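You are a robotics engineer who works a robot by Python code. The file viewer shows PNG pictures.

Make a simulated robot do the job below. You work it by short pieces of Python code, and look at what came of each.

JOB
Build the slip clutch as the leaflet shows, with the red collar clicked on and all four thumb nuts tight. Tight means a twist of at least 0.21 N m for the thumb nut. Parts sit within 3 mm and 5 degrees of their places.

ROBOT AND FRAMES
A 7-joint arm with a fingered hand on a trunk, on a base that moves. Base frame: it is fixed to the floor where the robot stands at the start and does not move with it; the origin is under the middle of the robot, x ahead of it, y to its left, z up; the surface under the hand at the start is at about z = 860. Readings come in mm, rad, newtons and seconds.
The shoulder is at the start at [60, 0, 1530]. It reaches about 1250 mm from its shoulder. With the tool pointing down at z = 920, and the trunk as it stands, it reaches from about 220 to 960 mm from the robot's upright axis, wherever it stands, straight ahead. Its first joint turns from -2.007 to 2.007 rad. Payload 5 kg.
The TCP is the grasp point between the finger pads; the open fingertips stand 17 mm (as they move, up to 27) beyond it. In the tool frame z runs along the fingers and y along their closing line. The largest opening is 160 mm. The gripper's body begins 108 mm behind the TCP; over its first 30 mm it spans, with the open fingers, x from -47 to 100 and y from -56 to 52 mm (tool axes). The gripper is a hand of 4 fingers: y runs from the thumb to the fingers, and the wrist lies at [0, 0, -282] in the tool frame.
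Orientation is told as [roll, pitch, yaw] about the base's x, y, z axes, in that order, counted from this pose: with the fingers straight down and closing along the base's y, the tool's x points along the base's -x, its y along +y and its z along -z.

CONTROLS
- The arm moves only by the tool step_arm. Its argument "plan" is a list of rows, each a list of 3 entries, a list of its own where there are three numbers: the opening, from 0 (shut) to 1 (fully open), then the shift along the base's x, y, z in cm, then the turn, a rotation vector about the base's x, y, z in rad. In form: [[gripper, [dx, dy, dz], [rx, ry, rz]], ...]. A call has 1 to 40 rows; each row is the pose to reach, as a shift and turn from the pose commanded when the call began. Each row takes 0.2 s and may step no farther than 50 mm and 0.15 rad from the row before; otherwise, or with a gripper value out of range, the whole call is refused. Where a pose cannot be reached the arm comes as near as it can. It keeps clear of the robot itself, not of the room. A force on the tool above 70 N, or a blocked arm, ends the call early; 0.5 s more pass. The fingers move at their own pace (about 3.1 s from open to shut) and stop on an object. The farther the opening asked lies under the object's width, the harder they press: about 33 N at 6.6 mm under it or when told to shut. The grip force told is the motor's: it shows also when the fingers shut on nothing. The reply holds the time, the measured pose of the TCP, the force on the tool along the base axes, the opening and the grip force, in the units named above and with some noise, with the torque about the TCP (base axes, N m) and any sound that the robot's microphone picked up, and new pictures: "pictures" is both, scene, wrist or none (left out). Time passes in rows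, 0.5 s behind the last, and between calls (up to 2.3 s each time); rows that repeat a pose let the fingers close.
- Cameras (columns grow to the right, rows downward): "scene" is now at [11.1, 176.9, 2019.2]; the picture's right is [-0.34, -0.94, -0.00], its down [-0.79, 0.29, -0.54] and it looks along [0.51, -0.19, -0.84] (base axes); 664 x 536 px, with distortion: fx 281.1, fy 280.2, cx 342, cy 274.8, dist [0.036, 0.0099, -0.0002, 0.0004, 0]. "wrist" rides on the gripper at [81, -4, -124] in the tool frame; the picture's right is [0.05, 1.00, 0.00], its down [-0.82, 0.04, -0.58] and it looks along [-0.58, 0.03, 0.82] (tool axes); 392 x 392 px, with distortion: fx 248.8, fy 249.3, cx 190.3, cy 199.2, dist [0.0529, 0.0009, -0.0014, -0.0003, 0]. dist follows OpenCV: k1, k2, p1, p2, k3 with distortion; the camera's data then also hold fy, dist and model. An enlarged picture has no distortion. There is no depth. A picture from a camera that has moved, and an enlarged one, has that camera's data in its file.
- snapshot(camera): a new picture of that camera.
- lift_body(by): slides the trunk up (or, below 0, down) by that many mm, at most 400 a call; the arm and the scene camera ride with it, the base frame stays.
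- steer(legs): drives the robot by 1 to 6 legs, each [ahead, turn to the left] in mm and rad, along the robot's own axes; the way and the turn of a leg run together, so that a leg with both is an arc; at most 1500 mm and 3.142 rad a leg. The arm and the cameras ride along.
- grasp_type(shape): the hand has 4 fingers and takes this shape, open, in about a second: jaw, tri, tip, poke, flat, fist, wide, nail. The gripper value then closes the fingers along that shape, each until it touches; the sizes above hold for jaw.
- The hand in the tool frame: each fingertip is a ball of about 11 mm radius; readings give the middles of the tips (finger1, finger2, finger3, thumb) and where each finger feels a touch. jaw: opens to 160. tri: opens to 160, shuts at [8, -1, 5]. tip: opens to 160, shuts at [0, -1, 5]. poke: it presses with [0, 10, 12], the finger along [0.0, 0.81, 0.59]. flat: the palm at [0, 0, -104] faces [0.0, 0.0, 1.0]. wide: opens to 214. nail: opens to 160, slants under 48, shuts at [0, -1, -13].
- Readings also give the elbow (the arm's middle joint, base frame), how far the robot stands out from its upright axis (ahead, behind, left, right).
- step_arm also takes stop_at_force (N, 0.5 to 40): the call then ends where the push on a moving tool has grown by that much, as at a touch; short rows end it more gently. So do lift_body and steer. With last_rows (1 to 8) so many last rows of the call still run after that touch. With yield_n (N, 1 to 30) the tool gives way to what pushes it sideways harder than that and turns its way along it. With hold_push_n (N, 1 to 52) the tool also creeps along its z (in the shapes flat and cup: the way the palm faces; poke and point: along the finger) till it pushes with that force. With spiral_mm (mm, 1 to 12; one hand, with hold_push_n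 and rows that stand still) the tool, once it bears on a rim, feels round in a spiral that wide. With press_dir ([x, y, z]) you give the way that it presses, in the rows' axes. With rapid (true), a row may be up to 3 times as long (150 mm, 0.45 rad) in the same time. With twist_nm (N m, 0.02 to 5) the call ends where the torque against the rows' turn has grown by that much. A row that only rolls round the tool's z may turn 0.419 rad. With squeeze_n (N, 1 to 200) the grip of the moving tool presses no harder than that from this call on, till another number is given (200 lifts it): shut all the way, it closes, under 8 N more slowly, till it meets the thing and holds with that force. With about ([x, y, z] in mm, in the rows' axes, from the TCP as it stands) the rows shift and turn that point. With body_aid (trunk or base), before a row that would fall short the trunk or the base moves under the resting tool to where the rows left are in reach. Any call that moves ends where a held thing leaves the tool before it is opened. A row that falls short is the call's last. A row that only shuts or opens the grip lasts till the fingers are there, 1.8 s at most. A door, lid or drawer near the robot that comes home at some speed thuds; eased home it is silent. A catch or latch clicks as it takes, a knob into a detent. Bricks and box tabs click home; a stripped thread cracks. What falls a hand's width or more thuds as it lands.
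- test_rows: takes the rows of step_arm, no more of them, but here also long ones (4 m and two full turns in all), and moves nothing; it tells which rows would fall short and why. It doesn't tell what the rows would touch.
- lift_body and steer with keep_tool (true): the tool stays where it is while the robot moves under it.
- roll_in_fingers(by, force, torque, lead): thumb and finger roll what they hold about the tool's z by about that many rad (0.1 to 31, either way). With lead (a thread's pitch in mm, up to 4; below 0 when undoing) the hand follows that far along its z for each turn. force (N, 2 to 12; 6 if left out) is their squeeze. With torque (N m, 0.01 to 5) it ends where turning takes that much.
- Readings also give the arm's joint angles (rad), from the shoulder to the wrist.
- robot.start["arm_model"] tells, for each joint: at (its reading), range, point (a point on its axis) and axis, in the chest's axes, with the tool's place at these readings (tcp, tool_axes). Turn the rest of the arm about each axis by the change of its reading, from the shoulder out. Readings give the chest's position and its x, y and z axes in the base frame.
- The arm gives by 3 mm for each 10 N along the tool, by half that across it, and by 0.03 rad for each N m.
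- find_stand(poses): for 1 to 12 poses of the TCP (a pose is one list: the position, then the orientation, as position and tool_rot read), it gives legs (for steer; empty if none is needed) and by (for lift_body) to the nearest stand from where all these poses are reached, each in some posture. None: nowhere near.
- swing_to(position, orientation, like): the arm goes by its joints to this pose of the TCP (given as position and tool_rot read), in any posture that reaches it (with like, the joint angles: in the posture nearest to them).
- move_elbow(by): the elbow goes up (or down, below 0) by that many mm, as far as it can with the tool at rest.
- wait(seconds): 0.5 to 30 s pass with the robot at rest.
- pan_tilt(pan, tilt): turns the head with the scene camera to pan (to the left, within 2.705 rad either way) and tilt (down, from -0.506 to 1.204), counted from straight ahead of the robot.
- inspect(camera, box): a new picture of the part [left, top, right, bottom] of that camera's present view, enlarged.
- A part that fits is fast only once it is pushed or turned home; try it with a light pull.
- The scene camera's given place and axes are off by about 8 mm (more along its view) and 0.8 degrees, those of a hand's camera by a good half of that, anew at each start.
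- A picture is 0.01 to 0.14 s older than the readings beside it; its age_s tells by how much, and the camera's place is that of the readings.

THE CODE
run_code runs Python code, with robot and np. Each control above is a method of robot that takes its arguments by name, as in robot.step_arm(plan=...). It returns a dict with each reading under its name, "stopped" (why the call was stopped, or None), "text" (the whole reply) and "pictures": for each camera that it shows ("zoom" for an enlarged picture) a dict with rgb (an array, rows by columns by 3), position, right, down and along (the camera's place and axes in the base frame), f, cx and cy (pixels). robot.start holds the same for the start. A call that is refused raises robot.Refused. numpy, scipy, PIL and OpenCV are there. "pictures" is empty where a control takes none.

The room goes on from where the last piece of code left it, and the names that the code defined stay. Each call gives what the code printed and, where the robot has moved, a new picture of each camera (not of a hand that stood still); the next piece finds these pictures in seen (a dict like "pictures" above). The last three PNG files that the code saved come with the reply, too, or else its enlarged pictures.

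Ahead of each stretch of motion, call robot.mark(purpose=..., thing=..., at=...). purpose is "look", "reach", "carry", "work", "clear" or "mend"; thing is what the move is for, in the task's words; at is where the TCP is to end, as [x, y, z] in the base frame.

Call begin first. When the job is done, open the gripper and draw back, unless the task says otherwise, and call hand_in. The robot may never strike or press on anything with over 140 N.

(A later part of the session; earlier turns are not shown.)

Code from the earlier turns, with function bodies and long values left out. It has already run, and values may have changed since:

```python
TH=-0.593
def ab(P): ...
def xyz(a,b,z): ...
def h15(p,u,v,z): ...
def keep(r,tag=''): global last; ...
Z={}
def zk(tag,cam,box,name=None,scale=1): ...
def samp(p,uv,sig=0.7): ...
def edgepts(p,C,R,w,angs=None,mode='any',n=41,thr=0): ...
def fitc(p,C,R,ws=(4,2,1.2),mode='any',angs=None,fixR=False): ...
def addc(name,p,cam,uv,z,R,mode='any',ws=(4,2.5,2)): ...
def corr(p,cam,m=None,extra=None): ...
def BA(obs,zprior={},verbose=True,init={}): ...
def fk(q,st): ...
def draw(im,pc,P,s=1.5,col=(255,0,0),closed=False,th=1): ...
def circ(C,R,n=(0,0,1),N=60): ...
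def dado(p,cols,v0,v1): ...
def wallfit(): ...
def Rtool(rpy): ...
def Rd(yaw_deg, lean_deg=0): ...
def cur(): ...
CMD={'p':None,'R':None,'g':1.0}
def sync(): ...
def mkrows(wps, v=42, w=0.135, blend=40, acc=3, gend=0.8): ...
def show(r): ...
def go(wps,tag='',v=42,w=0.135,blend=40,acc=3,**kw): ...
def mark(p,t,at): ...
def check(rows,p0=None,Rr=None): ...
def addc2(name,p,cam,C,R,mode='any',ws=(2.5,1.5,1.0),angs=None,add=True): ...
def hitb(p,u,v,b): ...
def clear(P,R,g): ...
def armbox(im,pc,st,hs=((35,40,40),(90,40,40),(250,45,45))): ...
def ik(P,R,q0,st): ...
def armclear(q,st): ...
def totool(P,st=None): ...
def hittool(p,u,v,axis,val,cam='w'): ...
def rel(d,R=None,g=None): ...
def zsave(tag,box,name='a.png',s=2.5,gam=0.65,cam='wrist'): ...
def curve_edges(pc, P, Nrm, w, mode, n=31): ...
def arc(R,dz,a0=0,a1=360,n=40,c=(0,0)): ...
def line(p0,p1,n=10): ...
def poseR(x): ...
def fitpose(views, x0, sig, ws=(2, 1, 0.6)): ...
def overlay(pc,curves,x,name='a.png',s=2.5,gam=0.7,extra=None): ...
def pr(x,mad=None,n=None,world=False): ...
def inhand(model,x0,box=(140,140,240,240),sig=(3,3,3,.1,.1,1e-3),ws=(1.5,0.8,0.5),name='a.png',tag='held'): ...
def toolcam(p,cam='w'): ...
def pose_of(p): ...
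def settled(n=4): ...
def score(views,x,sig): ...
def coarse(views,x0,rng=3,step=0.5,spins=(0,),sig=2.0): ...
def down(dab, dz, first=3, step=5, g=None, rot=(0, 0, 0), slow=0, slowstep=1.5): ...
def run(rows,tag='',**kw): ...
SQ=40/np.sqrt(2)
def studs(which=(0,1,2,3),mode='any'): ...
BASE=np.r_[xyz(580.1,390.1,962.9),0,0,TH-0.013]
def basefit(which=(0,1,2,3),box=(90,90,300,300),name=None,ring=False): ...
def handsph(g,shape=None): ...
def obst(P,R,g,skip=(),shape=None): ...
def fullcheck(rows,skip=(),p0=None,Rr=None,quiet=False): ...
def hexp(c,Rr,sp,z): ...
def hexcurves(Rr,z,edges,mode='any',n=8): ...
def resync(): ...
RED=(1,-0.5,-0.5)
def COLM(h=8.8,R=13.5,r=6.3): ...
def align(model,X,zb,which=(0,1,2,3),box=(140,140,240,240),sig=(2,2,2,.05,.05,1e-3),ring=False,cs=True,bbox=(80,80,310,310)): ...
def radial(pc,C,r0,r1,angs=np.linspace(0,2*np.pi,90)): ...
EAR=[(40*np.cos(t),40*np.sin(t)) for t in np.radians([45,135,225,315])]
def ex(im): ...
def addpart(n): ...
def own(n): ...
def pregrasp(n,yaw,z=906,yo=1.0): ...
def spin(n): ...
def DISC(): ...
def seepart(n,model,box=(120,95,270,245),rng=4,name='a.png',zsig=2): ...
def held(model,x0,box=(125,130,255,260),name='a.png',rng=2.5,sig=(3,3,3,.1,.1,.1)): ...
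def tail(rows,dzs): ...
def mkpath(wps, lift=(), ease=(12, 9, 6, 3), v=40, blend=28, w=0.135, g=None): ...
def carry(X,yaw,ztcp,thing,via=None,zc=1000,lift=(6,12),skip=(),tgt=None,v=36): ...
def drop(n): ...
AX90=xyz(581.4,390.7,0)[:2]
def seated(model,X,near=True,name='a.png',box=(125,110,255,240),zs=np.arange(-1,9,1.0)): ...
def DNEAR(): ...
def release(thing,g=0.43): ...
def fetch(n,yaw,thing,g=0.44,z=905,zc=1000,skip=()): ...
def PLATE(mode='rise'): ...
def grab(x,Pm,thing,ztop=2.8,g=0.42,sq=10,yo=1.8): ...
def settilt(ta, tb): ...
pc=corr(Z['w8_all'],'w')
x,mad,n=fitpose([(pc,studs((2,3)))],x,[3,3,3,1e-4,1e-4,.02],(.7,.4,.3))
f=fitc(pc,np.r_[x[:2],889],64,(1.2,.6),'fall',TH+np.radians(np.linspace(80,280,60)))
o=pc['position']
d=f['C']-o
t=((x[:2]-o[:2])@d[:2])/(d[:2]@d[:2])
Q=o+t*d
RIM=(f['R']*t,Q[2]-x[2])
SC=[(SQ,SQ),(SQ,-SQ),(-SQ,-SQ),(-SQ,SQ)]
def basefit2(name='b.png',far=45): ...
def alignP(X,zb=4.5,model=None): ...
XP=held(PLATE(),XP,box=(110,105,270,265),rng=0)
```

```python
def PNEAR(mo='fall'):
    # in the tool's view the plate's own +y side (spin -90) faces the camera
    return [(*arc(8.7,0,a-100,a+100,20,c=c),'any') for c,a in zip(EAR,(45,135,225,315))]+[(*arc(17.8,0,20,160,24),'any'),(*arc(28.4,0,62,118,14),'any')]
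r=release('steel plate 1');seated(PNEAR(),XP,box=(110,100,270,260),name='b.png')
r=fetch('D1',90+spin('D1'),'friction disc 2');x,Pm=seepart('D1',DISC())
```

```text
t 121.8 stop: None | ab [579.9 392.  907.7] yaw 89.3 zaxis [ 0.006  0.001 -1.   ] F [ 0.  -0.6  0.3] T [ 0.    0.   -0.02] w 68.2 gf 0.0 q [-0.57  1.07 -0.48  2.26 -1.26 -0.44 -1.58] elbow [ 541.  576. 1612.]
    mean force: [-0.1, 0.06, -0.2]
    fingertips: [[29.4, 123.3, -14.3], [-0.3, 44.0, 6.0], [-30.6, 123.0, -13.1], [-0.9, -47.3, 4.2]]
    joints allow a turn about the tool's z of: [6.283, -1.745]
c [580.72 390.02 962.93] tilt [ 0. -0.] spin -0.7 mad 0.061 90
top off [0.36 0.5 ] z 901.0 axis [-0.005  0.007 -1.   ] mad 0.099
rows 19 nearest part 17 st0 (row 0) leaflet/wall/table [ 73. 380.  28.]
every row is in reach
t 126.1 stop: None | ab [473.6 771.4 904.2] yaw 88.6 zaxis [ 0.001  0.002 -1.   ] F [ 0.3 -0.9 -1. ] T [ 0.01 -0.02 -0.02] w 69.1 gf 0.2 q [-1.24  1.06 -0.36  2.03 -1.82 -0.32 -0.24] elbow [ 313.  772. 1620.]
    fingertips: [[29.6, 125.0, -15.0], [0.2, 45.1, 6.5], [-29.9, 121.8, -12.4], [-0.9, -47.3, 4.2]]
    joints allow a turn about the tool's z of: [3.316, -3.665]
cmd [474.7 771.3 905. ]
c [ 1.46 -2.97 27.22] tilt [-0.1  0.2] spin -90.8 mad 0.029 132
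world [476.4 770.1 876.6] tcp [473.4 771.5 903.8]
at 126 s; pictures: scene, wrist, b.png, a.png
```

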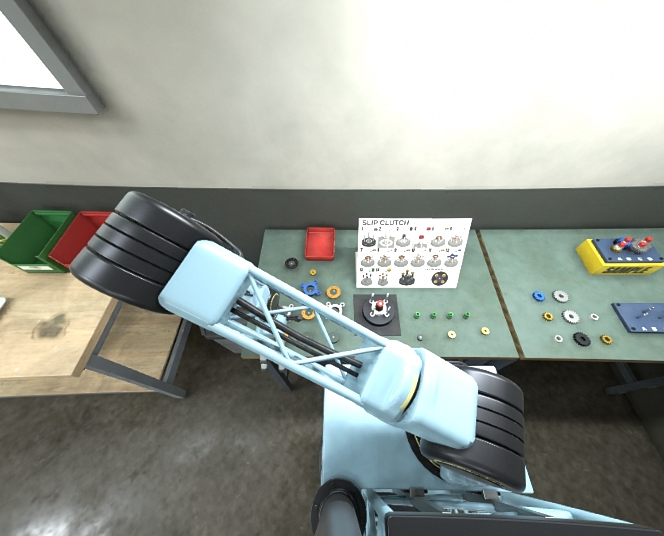

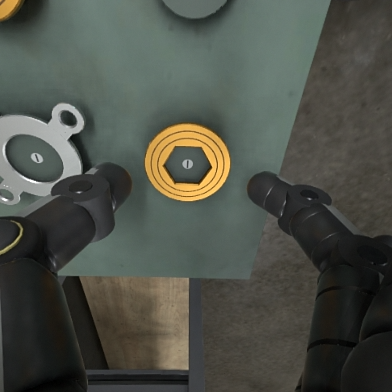

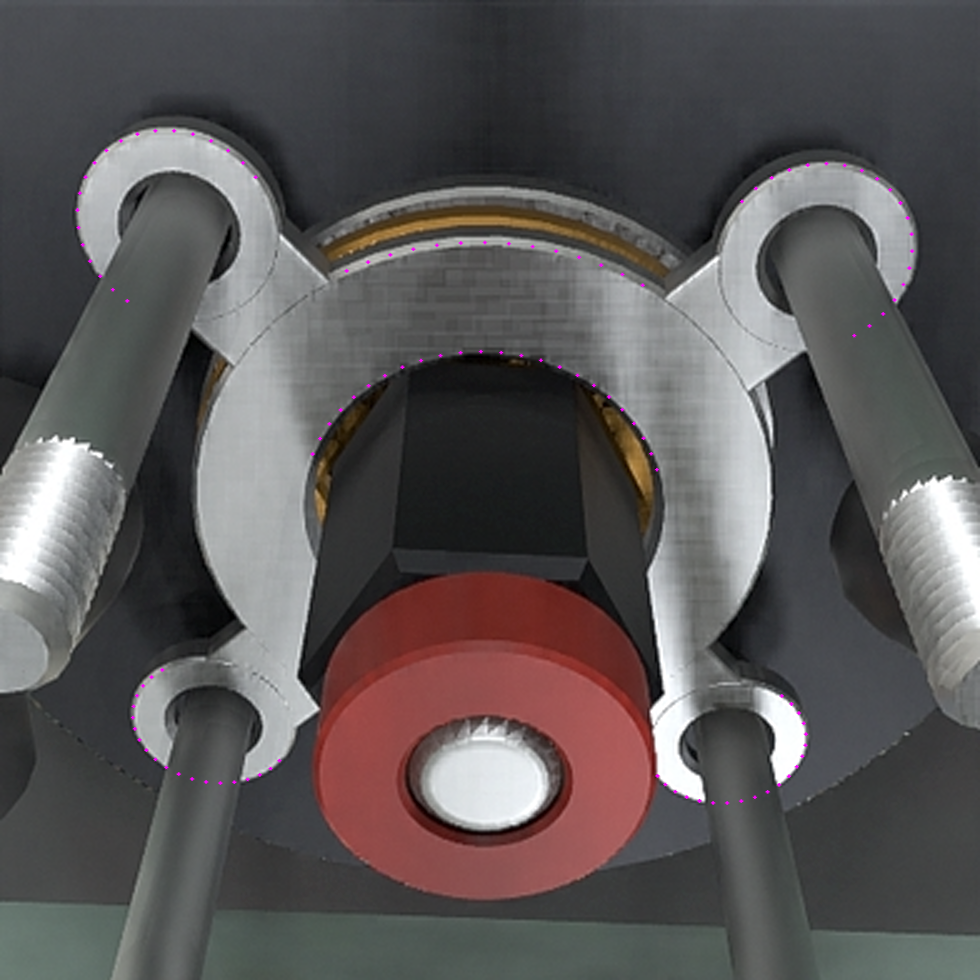

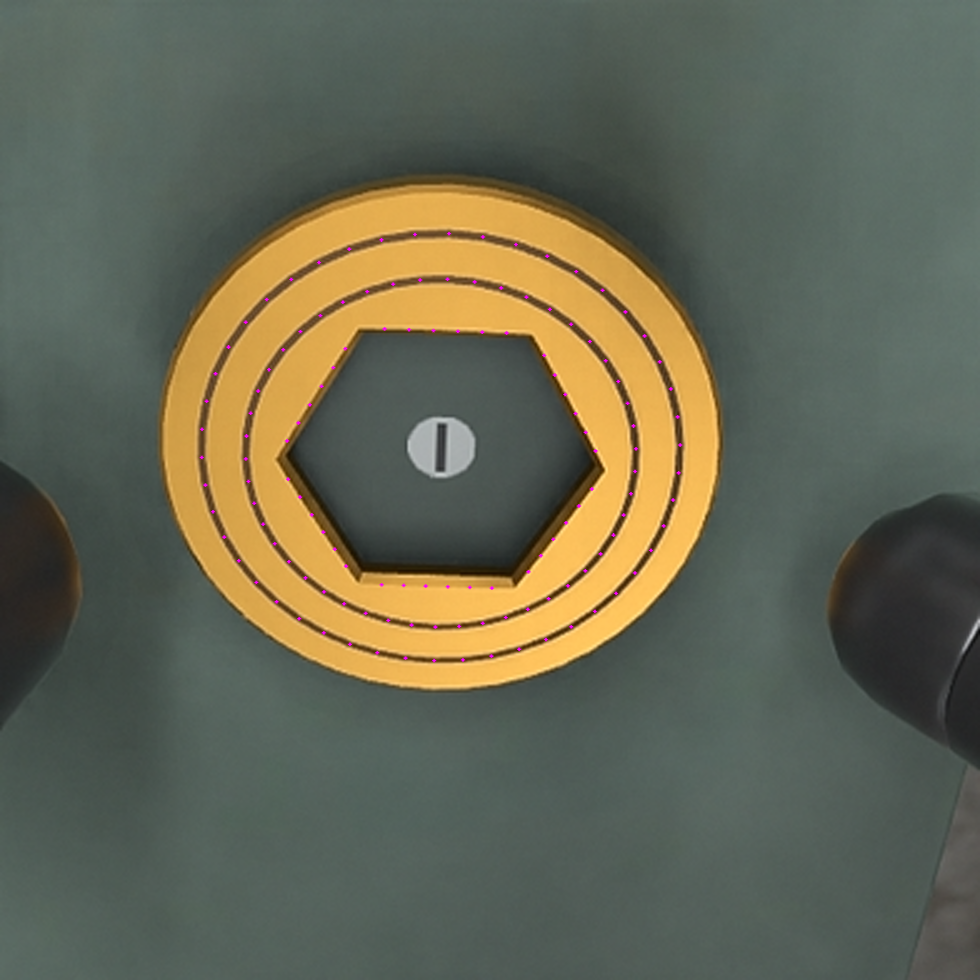

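```python
def hubspin(p,name=None):
    pc=corr(p,'w');Rb=poseR(BASE);cam=Rb.T@(pc['position']-BASE[:3]);va=np.degrees(np.arctan2(cam[1],cam[0]))
    ed=[i for i in range(6) if np.cos(np.radians(30+60*i-va))>0.3]
    mod=hexcurves(15.72,0,ed,'any',12)+hexcurves(14.57,1,ed,'any',12)
    x0=np.r_[xyz(580.7,390.4,928.5),0,0,BASE[5]];x=coarse([(pc,mod)],x0,rng=2.4,step=.4,spins=np.radians([-2,0,2]),sig=1.)
    x,mad,n=fitpose([(pc,mod)],x,[2,2,.5,1e-4,1e-4,.05],(.5,.3,.25));pr(x,mad,n,True)
    if name: overlay(pc,mod,x,name)
    return np.degrees(x[5]-TH)
HS=hubspin(Z['seat'],'c.png')
r=grab(x,Pm,'friction disc 2');XD=held(DISC(),np.r_[0,-1.8,3,x[3:]],box=(125,115,255,245))
def yawfor(X,target,per,near):
    y=target-180+np.degrees(X[5]);return near+(y-near+per/2)%per-per/2
drop('D1');yaw=yawfor(XD,np.clip(HS,-2.5,1),60,89.3);print(yaw)
r=carry(XD,yaw,954,'friction disc 2',skip=('hubin','shaft'),tgt=AX90);print('cmd',ab(CMD['p']))
XD,off,axs,sp=align(DISC(),XD,4,box=(125,115,255,245),sig=(2,2,2,.1,.1,.05))
```

```text
c [581.01 390.57 928.36] tilt [ 0. -0.] spin -1.0 mad 0.042 47
to [475.2 769.9 880. ]
t 128.7 stop: None | ab [474.6 770.1 879.3] yaw 88.6 zaxis [ 0.001  0.002 -1.   ] F [0.2 0.9 0.2] T [-0.03  0.04 -0.01] w 52.3 gf 10.2 q [-1.2   1.1  -0.32  2.   -1.77 -0.29 -0.3 ] elbow [ 331.  773. 1597.]
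    fingertips: [[30.1, 112.0, -5.6], [0.1, 35.5, 6.3], [-29.9, 106.6, -1.8], [-0.4, -38.6, 4.2]]
    touch: [-, [-0.9, 28.6, 6.1], -, [-1.7, -28.8, 3.3]]
    joints allow a turn about the tool's z of: [3.316, -3.665]
c [-1.08 -1.61  1.86] tilt [-0.   0.2] spin -91.2 mad 0.022 132
87.78585450832036
rows 18 nearest part 12 st1 (row 15) leaflet/wall/table [ 95. 382.  26.]
every row is in reach
t 133.1 stop: None | ab [578.8 391.  951.9] yaw 87.8 zaxis [ 0.001 -0.002 -1.   ] F [ 0.1  0.3 -0.8] T [0.02 0.02 0.02] w 52.2 gf 10.5 q [-0.55  0.96 -0.47  2.3  -1.41 -0.38 -1.45] elbow [ 524.  552. 1664.]
    fingertips: [[30.3, 93.6, 5.2], [0.1, 35.5, 6.3], [-29.8, 100.0, 3.0], [-0.4, -38.6, 4.2]]
    touch: [-, [-0.3, 29.2, 5.6], -, [-2.2, -28.7, 4.1]]
    joints allow a turn about the tool's z of: [6.283, -1.571]
cmd [579.752 389.681 954.   ]
c [-1.21 -1.54  1.94] tilt [0.1 0.3] spin -91.3 mad 0.028 132
c [581.07 390.83 963.85] tilt [-0.  0.] spin -0.7 mad 0.044 88
bottom off [-0.69  0.32] z 946.4 axis [ 0.005 -0.004 -1.   ] spin vs base -0.29
at 133 s; pictures: scene, wrist, c.png, a.png, b.png
```

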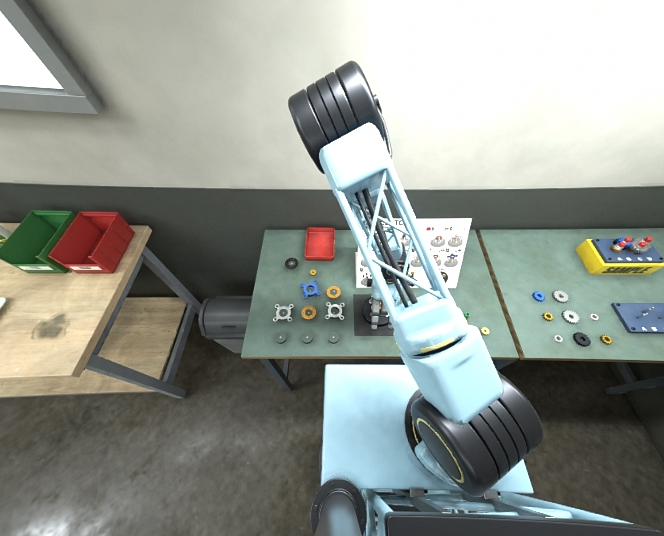

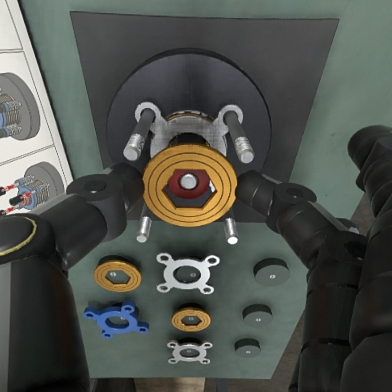

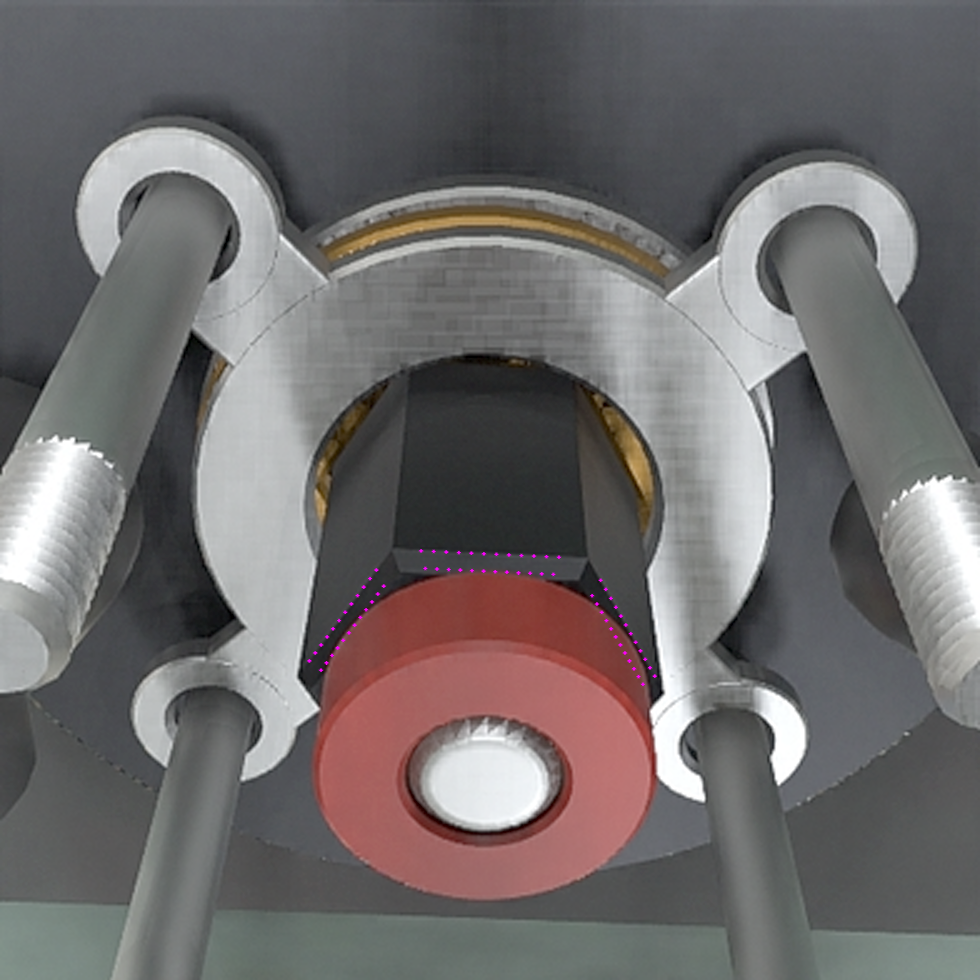

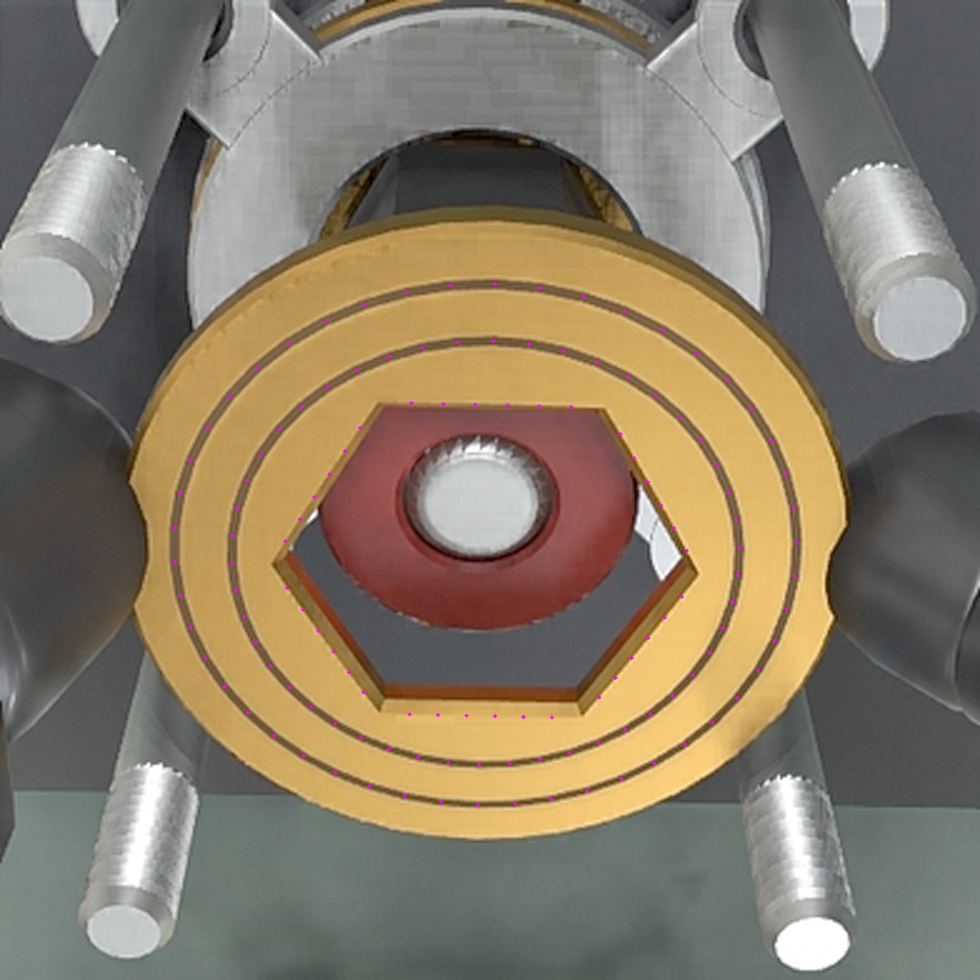

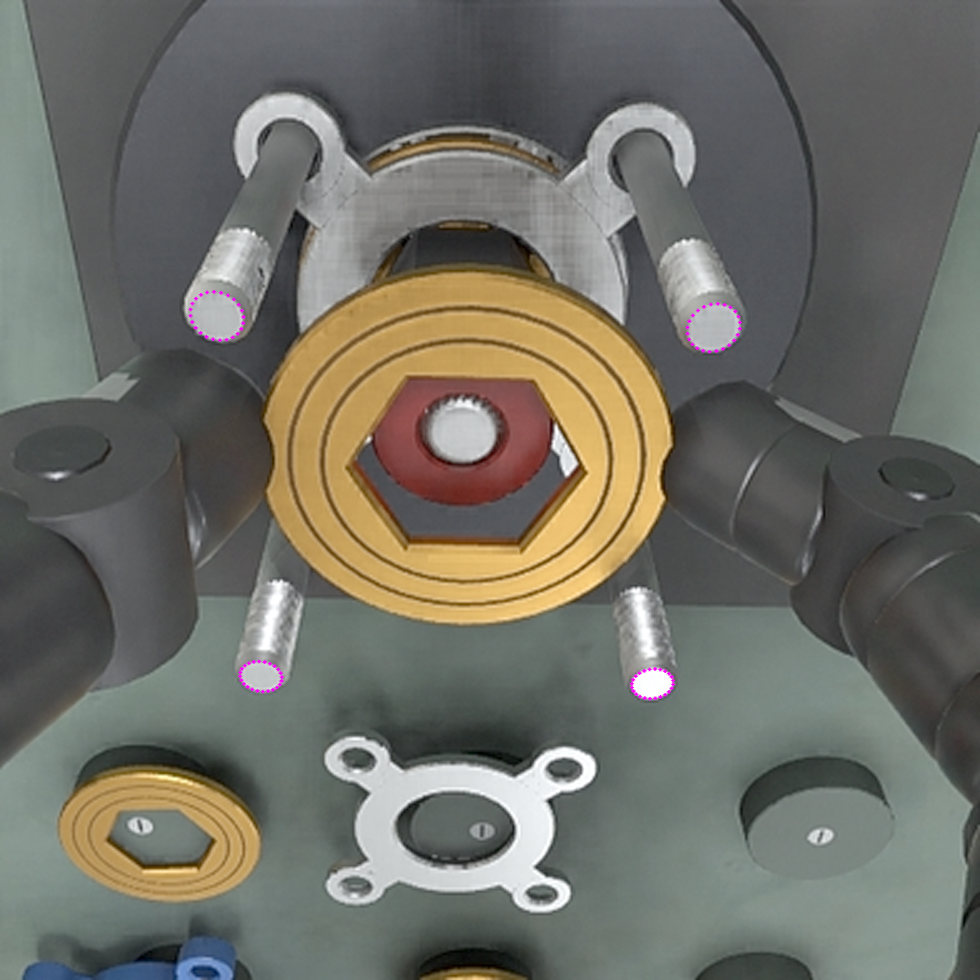

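```python
mark('carry','friction disc 2',CMD['p']-[0,0,44])
r=run(down((0.6,-0.5),44,first=1.5,step=4.5),'D1_down',stop_at_force=5)
if r['position'][2]<912:
    r=release('friction disc 2');seated(DNEAR(),XD)
else: XD,off,axs,sp=align(DISC(),XD,4,box=(125,115,255,245),sig=(2,2,2,.1,.1,.05))
```

```text
t 135.8 stop: None | ab [580.3 389.3 909.3] yaw 87.8 zaxis [ 0.001 -0.002 -1.   ] F [ 0.6  0.4 -1.2] T [-0.03  0.01 -0.03] w 52.1 gf 10.0 q [-0.55  1.06 -0.46  2.26 -1.27 -0.42 -1.56] elbow [ 541.  564. 1621.]
    fingertips: [[30.3, 93.6, 5.2], [0.1, 35.5, 6.3], [-29.8, 100.0, 3.0], [-0.4, -38.6, 4.2]]
    touch: [-, [-0.8, 28.5, 6.1], -, [-2.3, -29.0, 3.6]]
    joints allow a turn about the tool's z of: [6.283, -1.745]
t 137.5 stop: None | ab [580.4 389.5 909.3] yaw 87.8 zaxis [ 0.001 -0.002 -1.   ] F [-0.2  0.2 -0.2] T [ 0.01  0.01 -0.02] w 68.0 gf 0.0 q [-0.55  1.06 -0.46  2.26 -1.27 -0.42 -1.56] elbow [ 541.  564. 1621.]
    mean force: [0.1, -0.08, -0.13]
    fingertips: [[29.7, 122.2, -11.1], [-0.4, 43.7, 7.2], [-30.5, 123.5, -13.9], [-0.8, -46.7, 3.8]]
    joints allow a turn about the tool's z of: [6.283, -1.745]
c [581.66 390.98 963.57] tilt [0. 0.] spin -0.8 mad 0.043 85
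top off [-0.17  0.42] z 905.0 axis [-0.001  0.001 -1.   ] mad 0.027
at 138 s; pictures: scene, wrist, a.png
```

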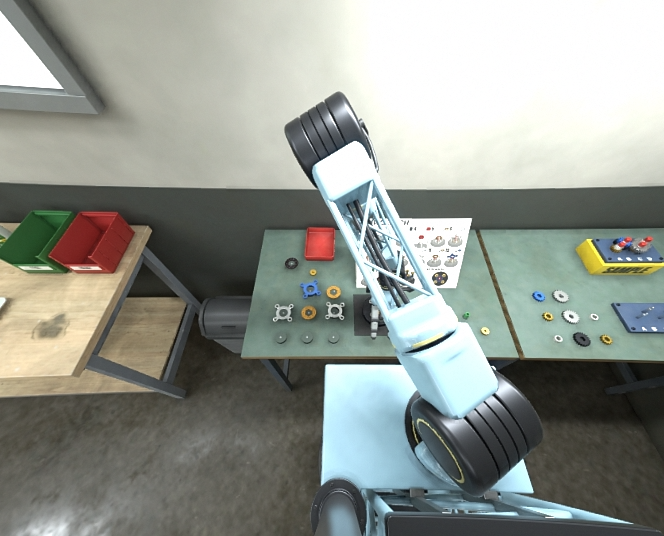

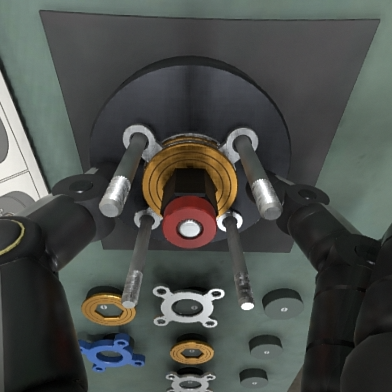

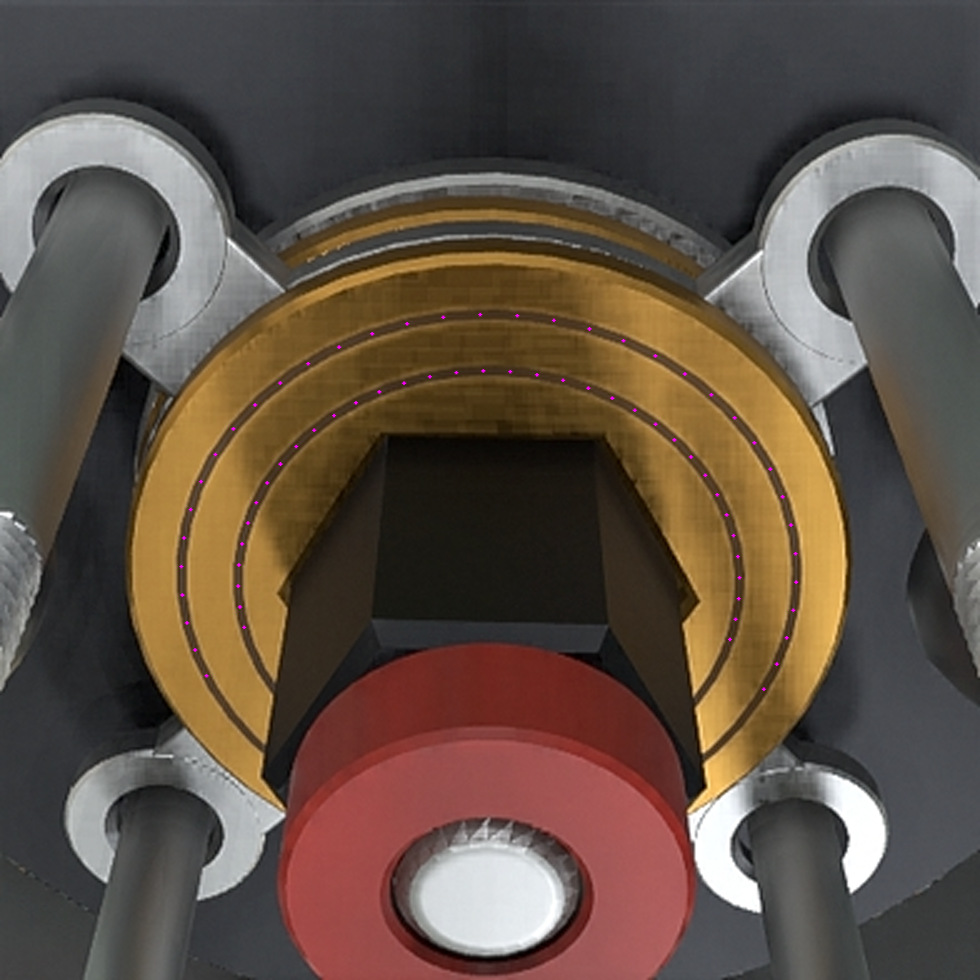

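```python
r=fetch('P1',90+spin('P1'),'steel plate 2');x,Pm=seepart('P1',PLATE(),box=(115,90,265,240))
```

```text
rows 19 nearest part 16 st1 (row 0) leaflet/wall/table [ 73. 379.  28.]
every row is in reach
t 141.7 stop: None | ab [575.  771.1 903. ] yaw 89.0 zaxis [ 0.002  0.006 -1.   ] F [-0.7 -0.4  0.4] T [-0.01  0.01  0.01] w 68.6 gf 0.1 q [-1.19  1.13 -0.5   1.86 -1.95 -0.49 -0.18] elbow [ 341.  775. 1584.]
    fingertips: [[29.5, 119.1, -9.4], [-0.2, 45.3, 7.0], [-30.4, 124.1, -15.1], [-0.8, -46.7, 3.8]]
    joints allow a turn about the tool's z of: [3.316, -3.491]
cmd [574.9 770.1 905. ]
c [ 1.51 -1.89 25.84] tilt [-0.1  0.2] spin -90.3 mad 0.035 111
world [577.2 769.7 877.1] tcp [575.2 771.1 902.9]
at 142 s; pictures: scene, wrist, a.png
```

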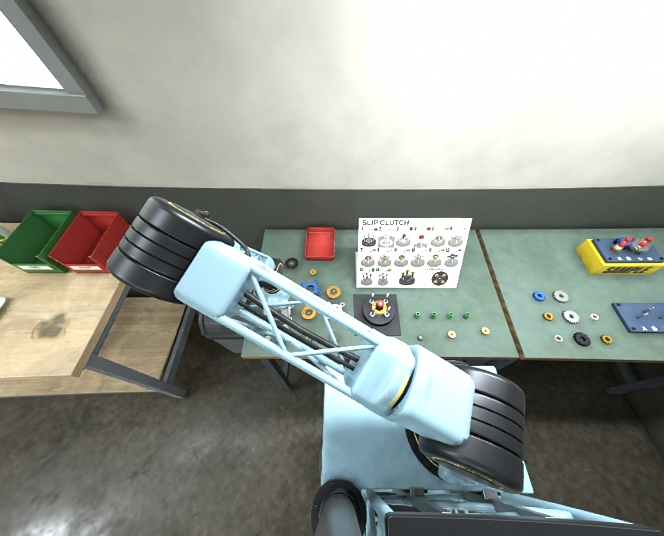

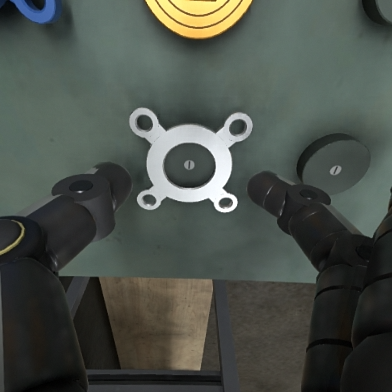

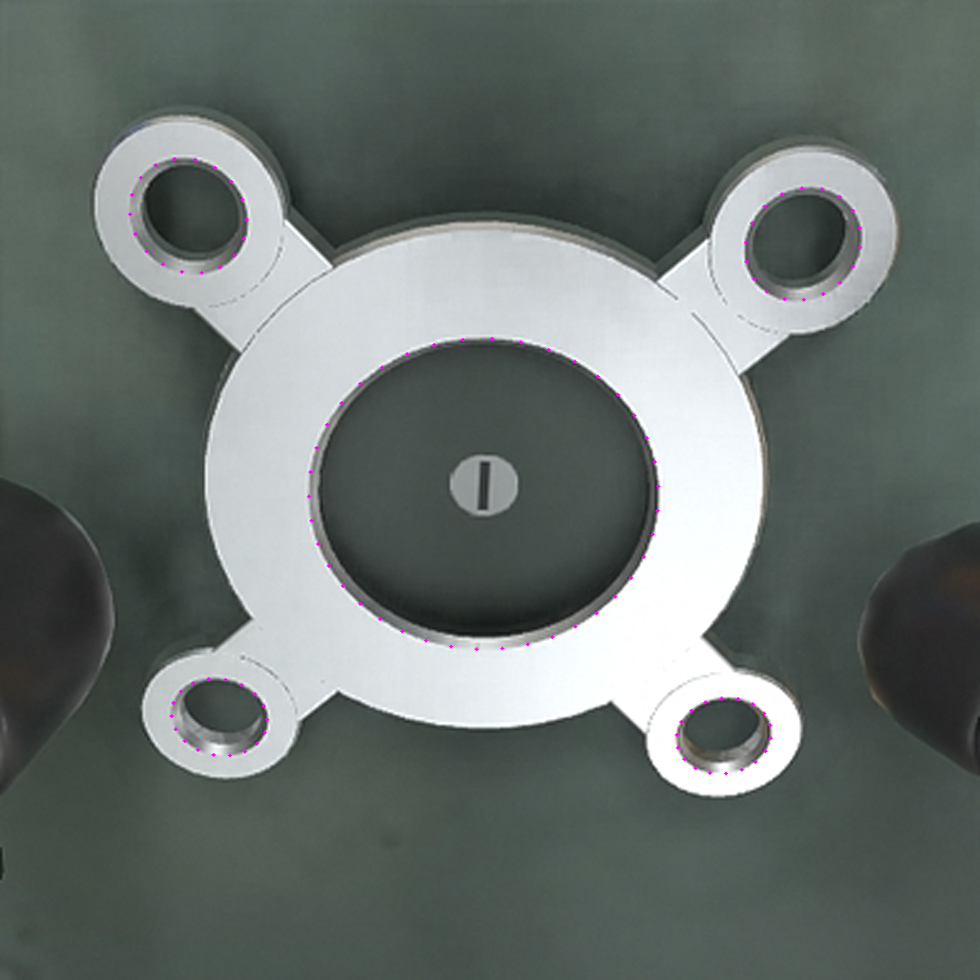

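```python
def grab(x,Pm,thing,ztop=2.8,g=0.42,sq=10,yo=1.7,lift=(5,13)):
    Rm=Rtool(last['tool_rot']);T=Pm+Rm@np.array([x[0]-0.3,x[1]+yo,x[2]-ztop]);T=T-0.6*(Pm-CMD['p']);print('to',ab(T).round(1))
    mark('reach',thing,T)
    rows=mkrows([(T,None,g)],v=10,acc=2);s=rows[-1][1];rv=rows[-1][2]
    rows+=[[0,s,rv],[0,s,rv]]+[[0,[s[0],s[1],s[2]+z/10],rv] for z in lift]
    return run(rows,thing+' grip',squeeze_n=sq)
r=grab(x,Pm,'steel plate 2',sq=12);XP=held(PLATE(),np.r_[0,-1.8,2.5,x[3:]],box=(110,105,270,265))
assert 48<r['grip_width']<57 and abs(XP[2]-2.5)<2.5 and np.abs(XP[3:5]).max()<0.05
drop('P1');yaw=yawfor(XP,-0.75,90,89.3);print(yaw)
r=carry(XP,yaw,976,'steel plate 2',skip=('hubin','shaft'),zc=1008,tgt=AX90,lift=());print('cmd',ab(CMD['p']))
XP,off,sp=alignP(XP,4)
```

```text
to [575.3 769.4 881.1]
t 144.9 stop: None | ab [574.7 769.9 892.3] yaw 89.0 zaxis [ 0.002  0.006 -1.   ] F [-0.2 -0.3  0.2] T [ 0.03 -0.06  0.02] w 51.9 gf 12.4 q [-1.18  1.15 -0.49  1.85 -1.93 -0.48 -0.2 ] elbow [ 347.  774. 1577.]
    fingertips: [[30.1, 103.7, 0.6], [0.0, 35.3, 6.2], [-30.2, 96.8, 3.0], [-0.7, -38.7, 4.1]]
    touch: [-, [0.1, 28.3, 6.1], -, [0.0, -28.6, 5.0]]
    joints allow a turn about the tool's z of: [3.316, -3.491]
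c [-0.22 -2.03  2.86] tilt [-0.4  0.6] spin -90.2 mad 0.043 107
89.02309021215001
rows 15 nearest part 15 st0 (row 14) leaflet/wall/table [106. 382.  50.]
every row is in reach
t 148.6 stop: None | ab [578.2 391.7 974.2] yaw 89.1 zaxis [ 0.003 -0.001 -1.   ] F [-0.2  0.1 -1.5] T [0.01 0.01 0.02] w 51.9 gf 12.1 q [-0.52  0.88 -0.43  2.32 -1.52 -0.33 -1.39] elbow [ 512.  529. 1692.]
    fingertips: [[30.5, 94.5, 4.6], [0.0, 35.3, 6.2], [-30.4, 95.3, 4.9], [-0.7, -38.7, 4.1]]
    touch: [-, [-0.7, 28.3, 6.3], -, [-0.5, -30.1, 5.5]]
    joints allow a turn about the tool's z of: [6.283, -1.571]
cmd [579.371 390.515 976.   ]
c [-0.28 -2.12  3.04] tilt [-0.4  0.6] spin -90.2 mad 0.049 101
c [581.28 390.19 963.11] tilt [ 0. -0.] spin -0.8 mad 0.055 63
bottom off [-0.37  1.2 ] z 967.9 axis [-0.007 -0.012 -1.   ] spin vs base 0.05
at 149 s; pictures: scene, wrist, a.png, b.png
```

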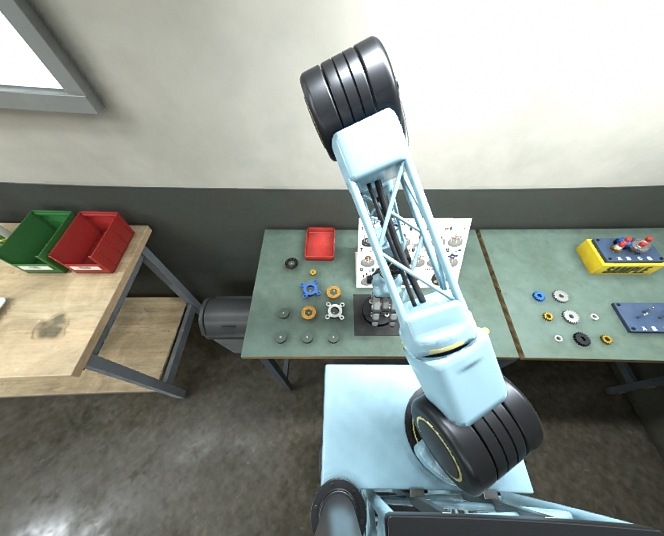

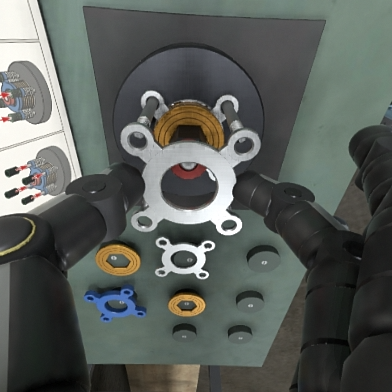

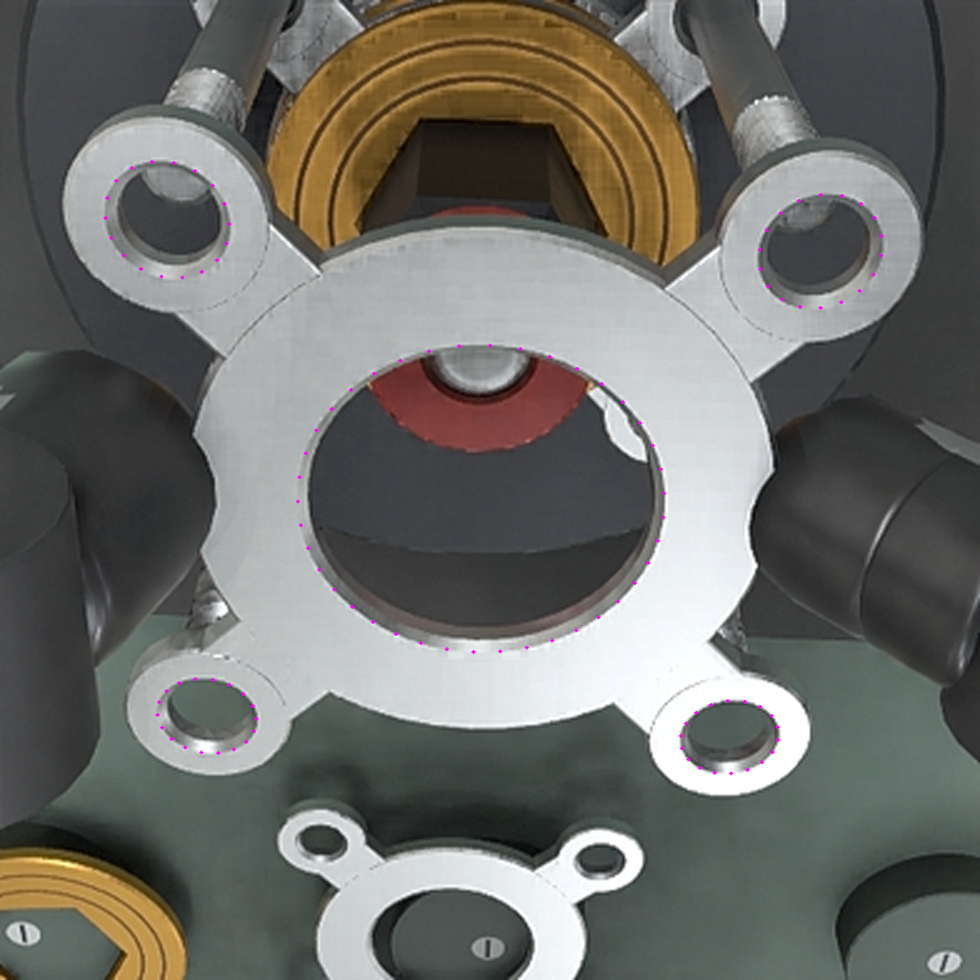

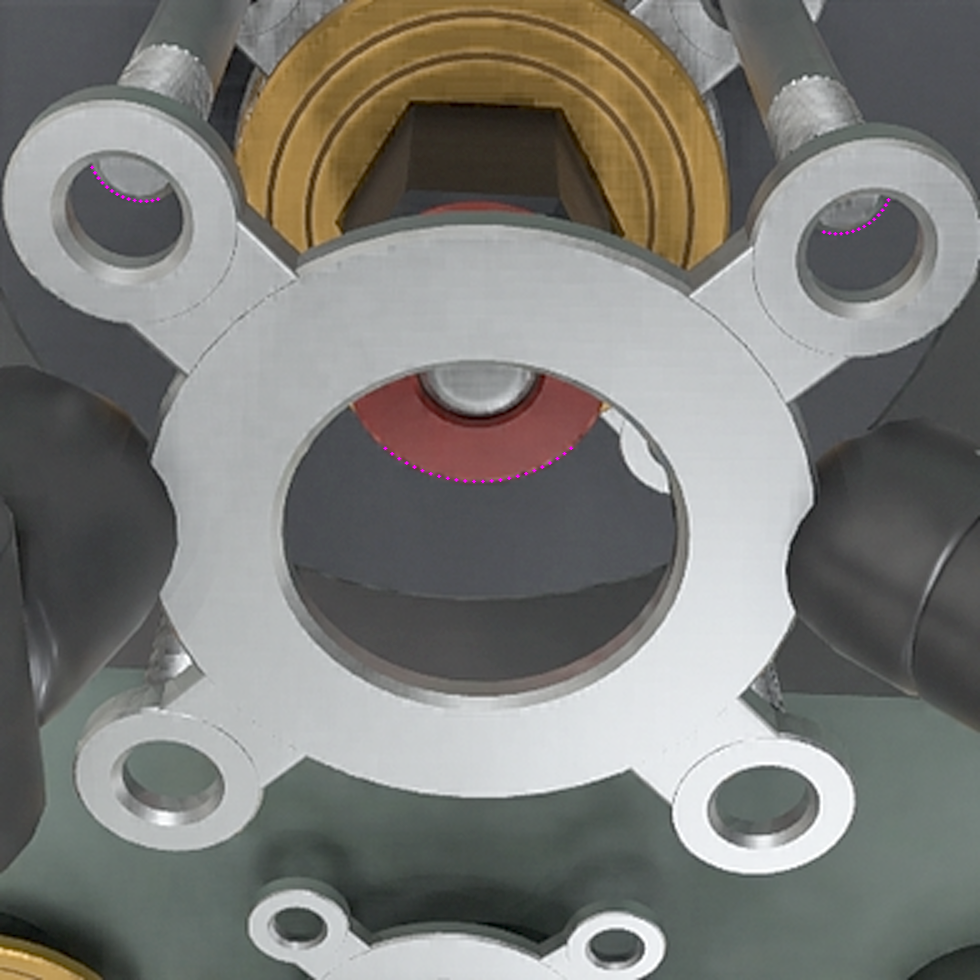

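```python
dz=off[2]+BASE[2]-906.3
mark('carry','steel plate 2',CMD['p']-[0,0,dz])
r=run(down((0.3,-1.2),dz,first=1.5,step=5),'P1_down',stop_at_force=5)
if r['position'][2]<917:
    r=release('steel plate 2');seated(PNEAR(),XP,box=(110,100,270,260),zs=np.arange(-1,6,.5))
else: XP=held(PLATE(),XP,box=(110,105,270,265),rng=0)
```

```text
t 151.6 stop: None | ab [579.  390.3 913.6] yaw 89.1 zaxis [ 0.003 -0.001 -1.   ] F [ 0.6  0.3 -0.2] T [-0.03  0.04  0.01] w 51.9 gf 12.0 q [-0.52  1.03 -0.43  2.26 -1.28 -0.38 -1.59] elbow [ 542.  551. 1629.]
    fingertips: [[30.5, 94.5, 4.6], [0.0, 35.3, 6.2], [-30.4, 95.3, 4.9], [-0.7, -38.7, 4.1]]
    touch: [-, [0.2, 28.5, 5.9], -, [-0.4, -28.8, 5.1]]
    joints allow a turn about the tool's z of: [6.283, -1.571]
t 153.3 stop: None | ab [579.1 390.5 913.6] yaw 89.1 zaxis [ 0.003 -0.001 -1.   ] F [-0.2 -0.2 -0.6] T [ 0.02  0.05 -0.03] w 69.0 gf 0.1 q [-0.52  1.03 -0.43  2.26 -1.27 -0.38 -1.6 ] elbow [ 542.  551. 1629.]
    mean force: [-0.06, 0.11, -0.1]
    fingertips: [[30.1, 122.4, -13.0], [-0.1, 44.6, 5.8], [-30.4, 123.3, -12.5], [-0.3, -47.1, 4.3]]
    joints allow a turn about the tool's z of: [6.283, -1.571]
c [580.62 391.42 962.46] tilt [-0.  0.] spin -0.6 mad 0.073 85
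top off [ 0.14 -0.73] z 909.4 axis [-0.001 -0.004 -1.   ] mad 0.075
at 153 s; pictures: scene, wrist, a.png
```

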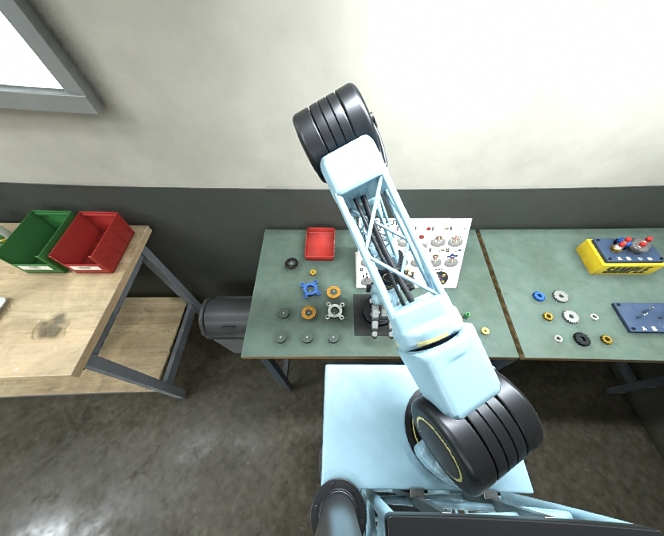

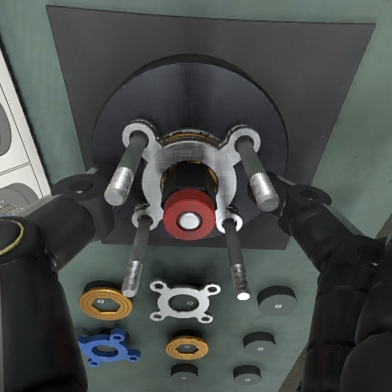

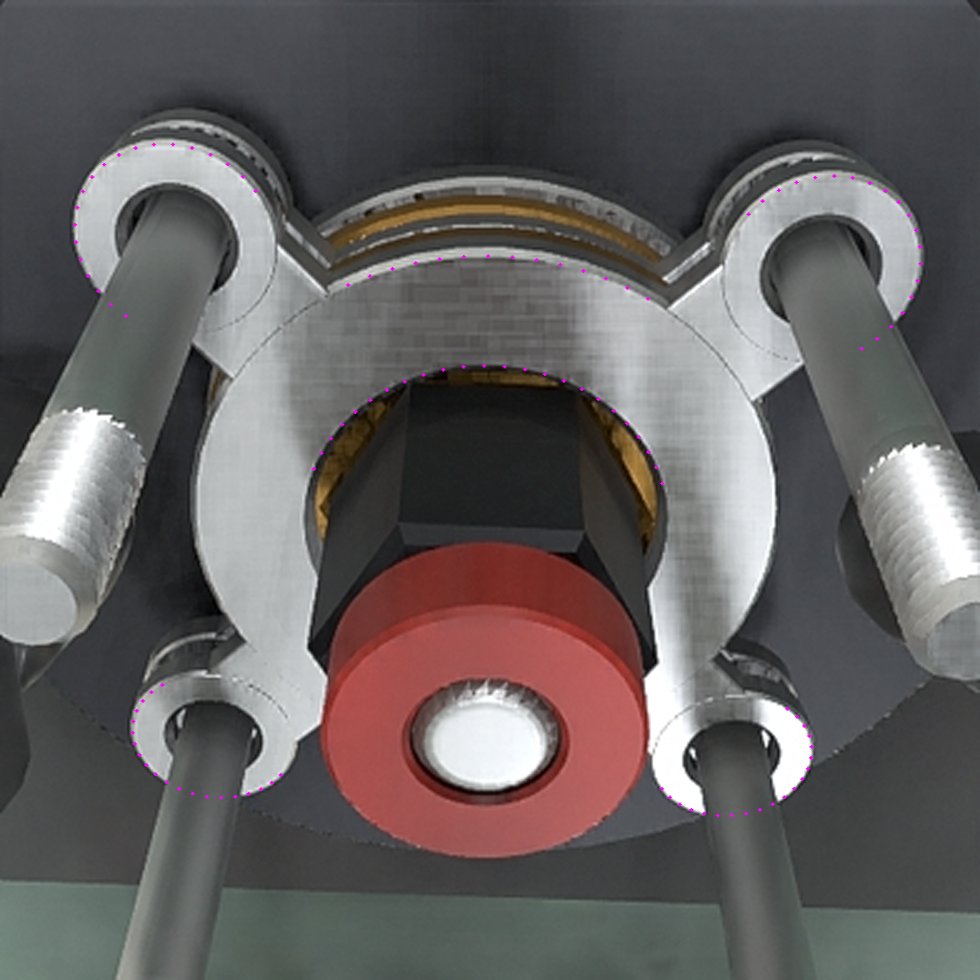

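```python
HS=hubspin(Z['seat'])
r=fetch('D3',90+spin('D3'),'friction disc 3');x,Pm=seepart('D3',DISC())
```

```text
c [580.86 391.77 928.28] tilt [ 0. -0.] spin -0.6 mad 0.044 43
rows 16 nearest part 16 Be1 (row 15) leaflet/wall/table [ 76. 380.  28.]
every row is in reach
t 157.0 stop: None | ab [573.  671.  903.3] yaw 89.2 zaxis [ 0.003 -0.001 -1.   ] F [-0.2  0.8  0. ] T [ 0.03 -0.03 -0.01] w 69.8 gf 0.0 q [-0.99  1.06 -0.38  2.02 -1.82 -0.34 -0.51] elbow [ 409.  715. 1616.]
    fingertips: [[29.3, 125.2, -15.1], [-0.1, 44.6, 5.8], [-30.4, 123.3, -12.5], [-0.3, -47.1, 4.3]]
    joints allow a turn about the tool's z of: [3.491, -3.316]
cmd [573.6 669.6 905. ]
c [ 1.55 -1.91 26.44] tilt [-0.1  0. ] spin -90.1 mad 0.034 132
world [575.  669.  877.3] tcp [573.  670.5 903.8]
at 157 s; pictures: scene, wrist, a.png
```

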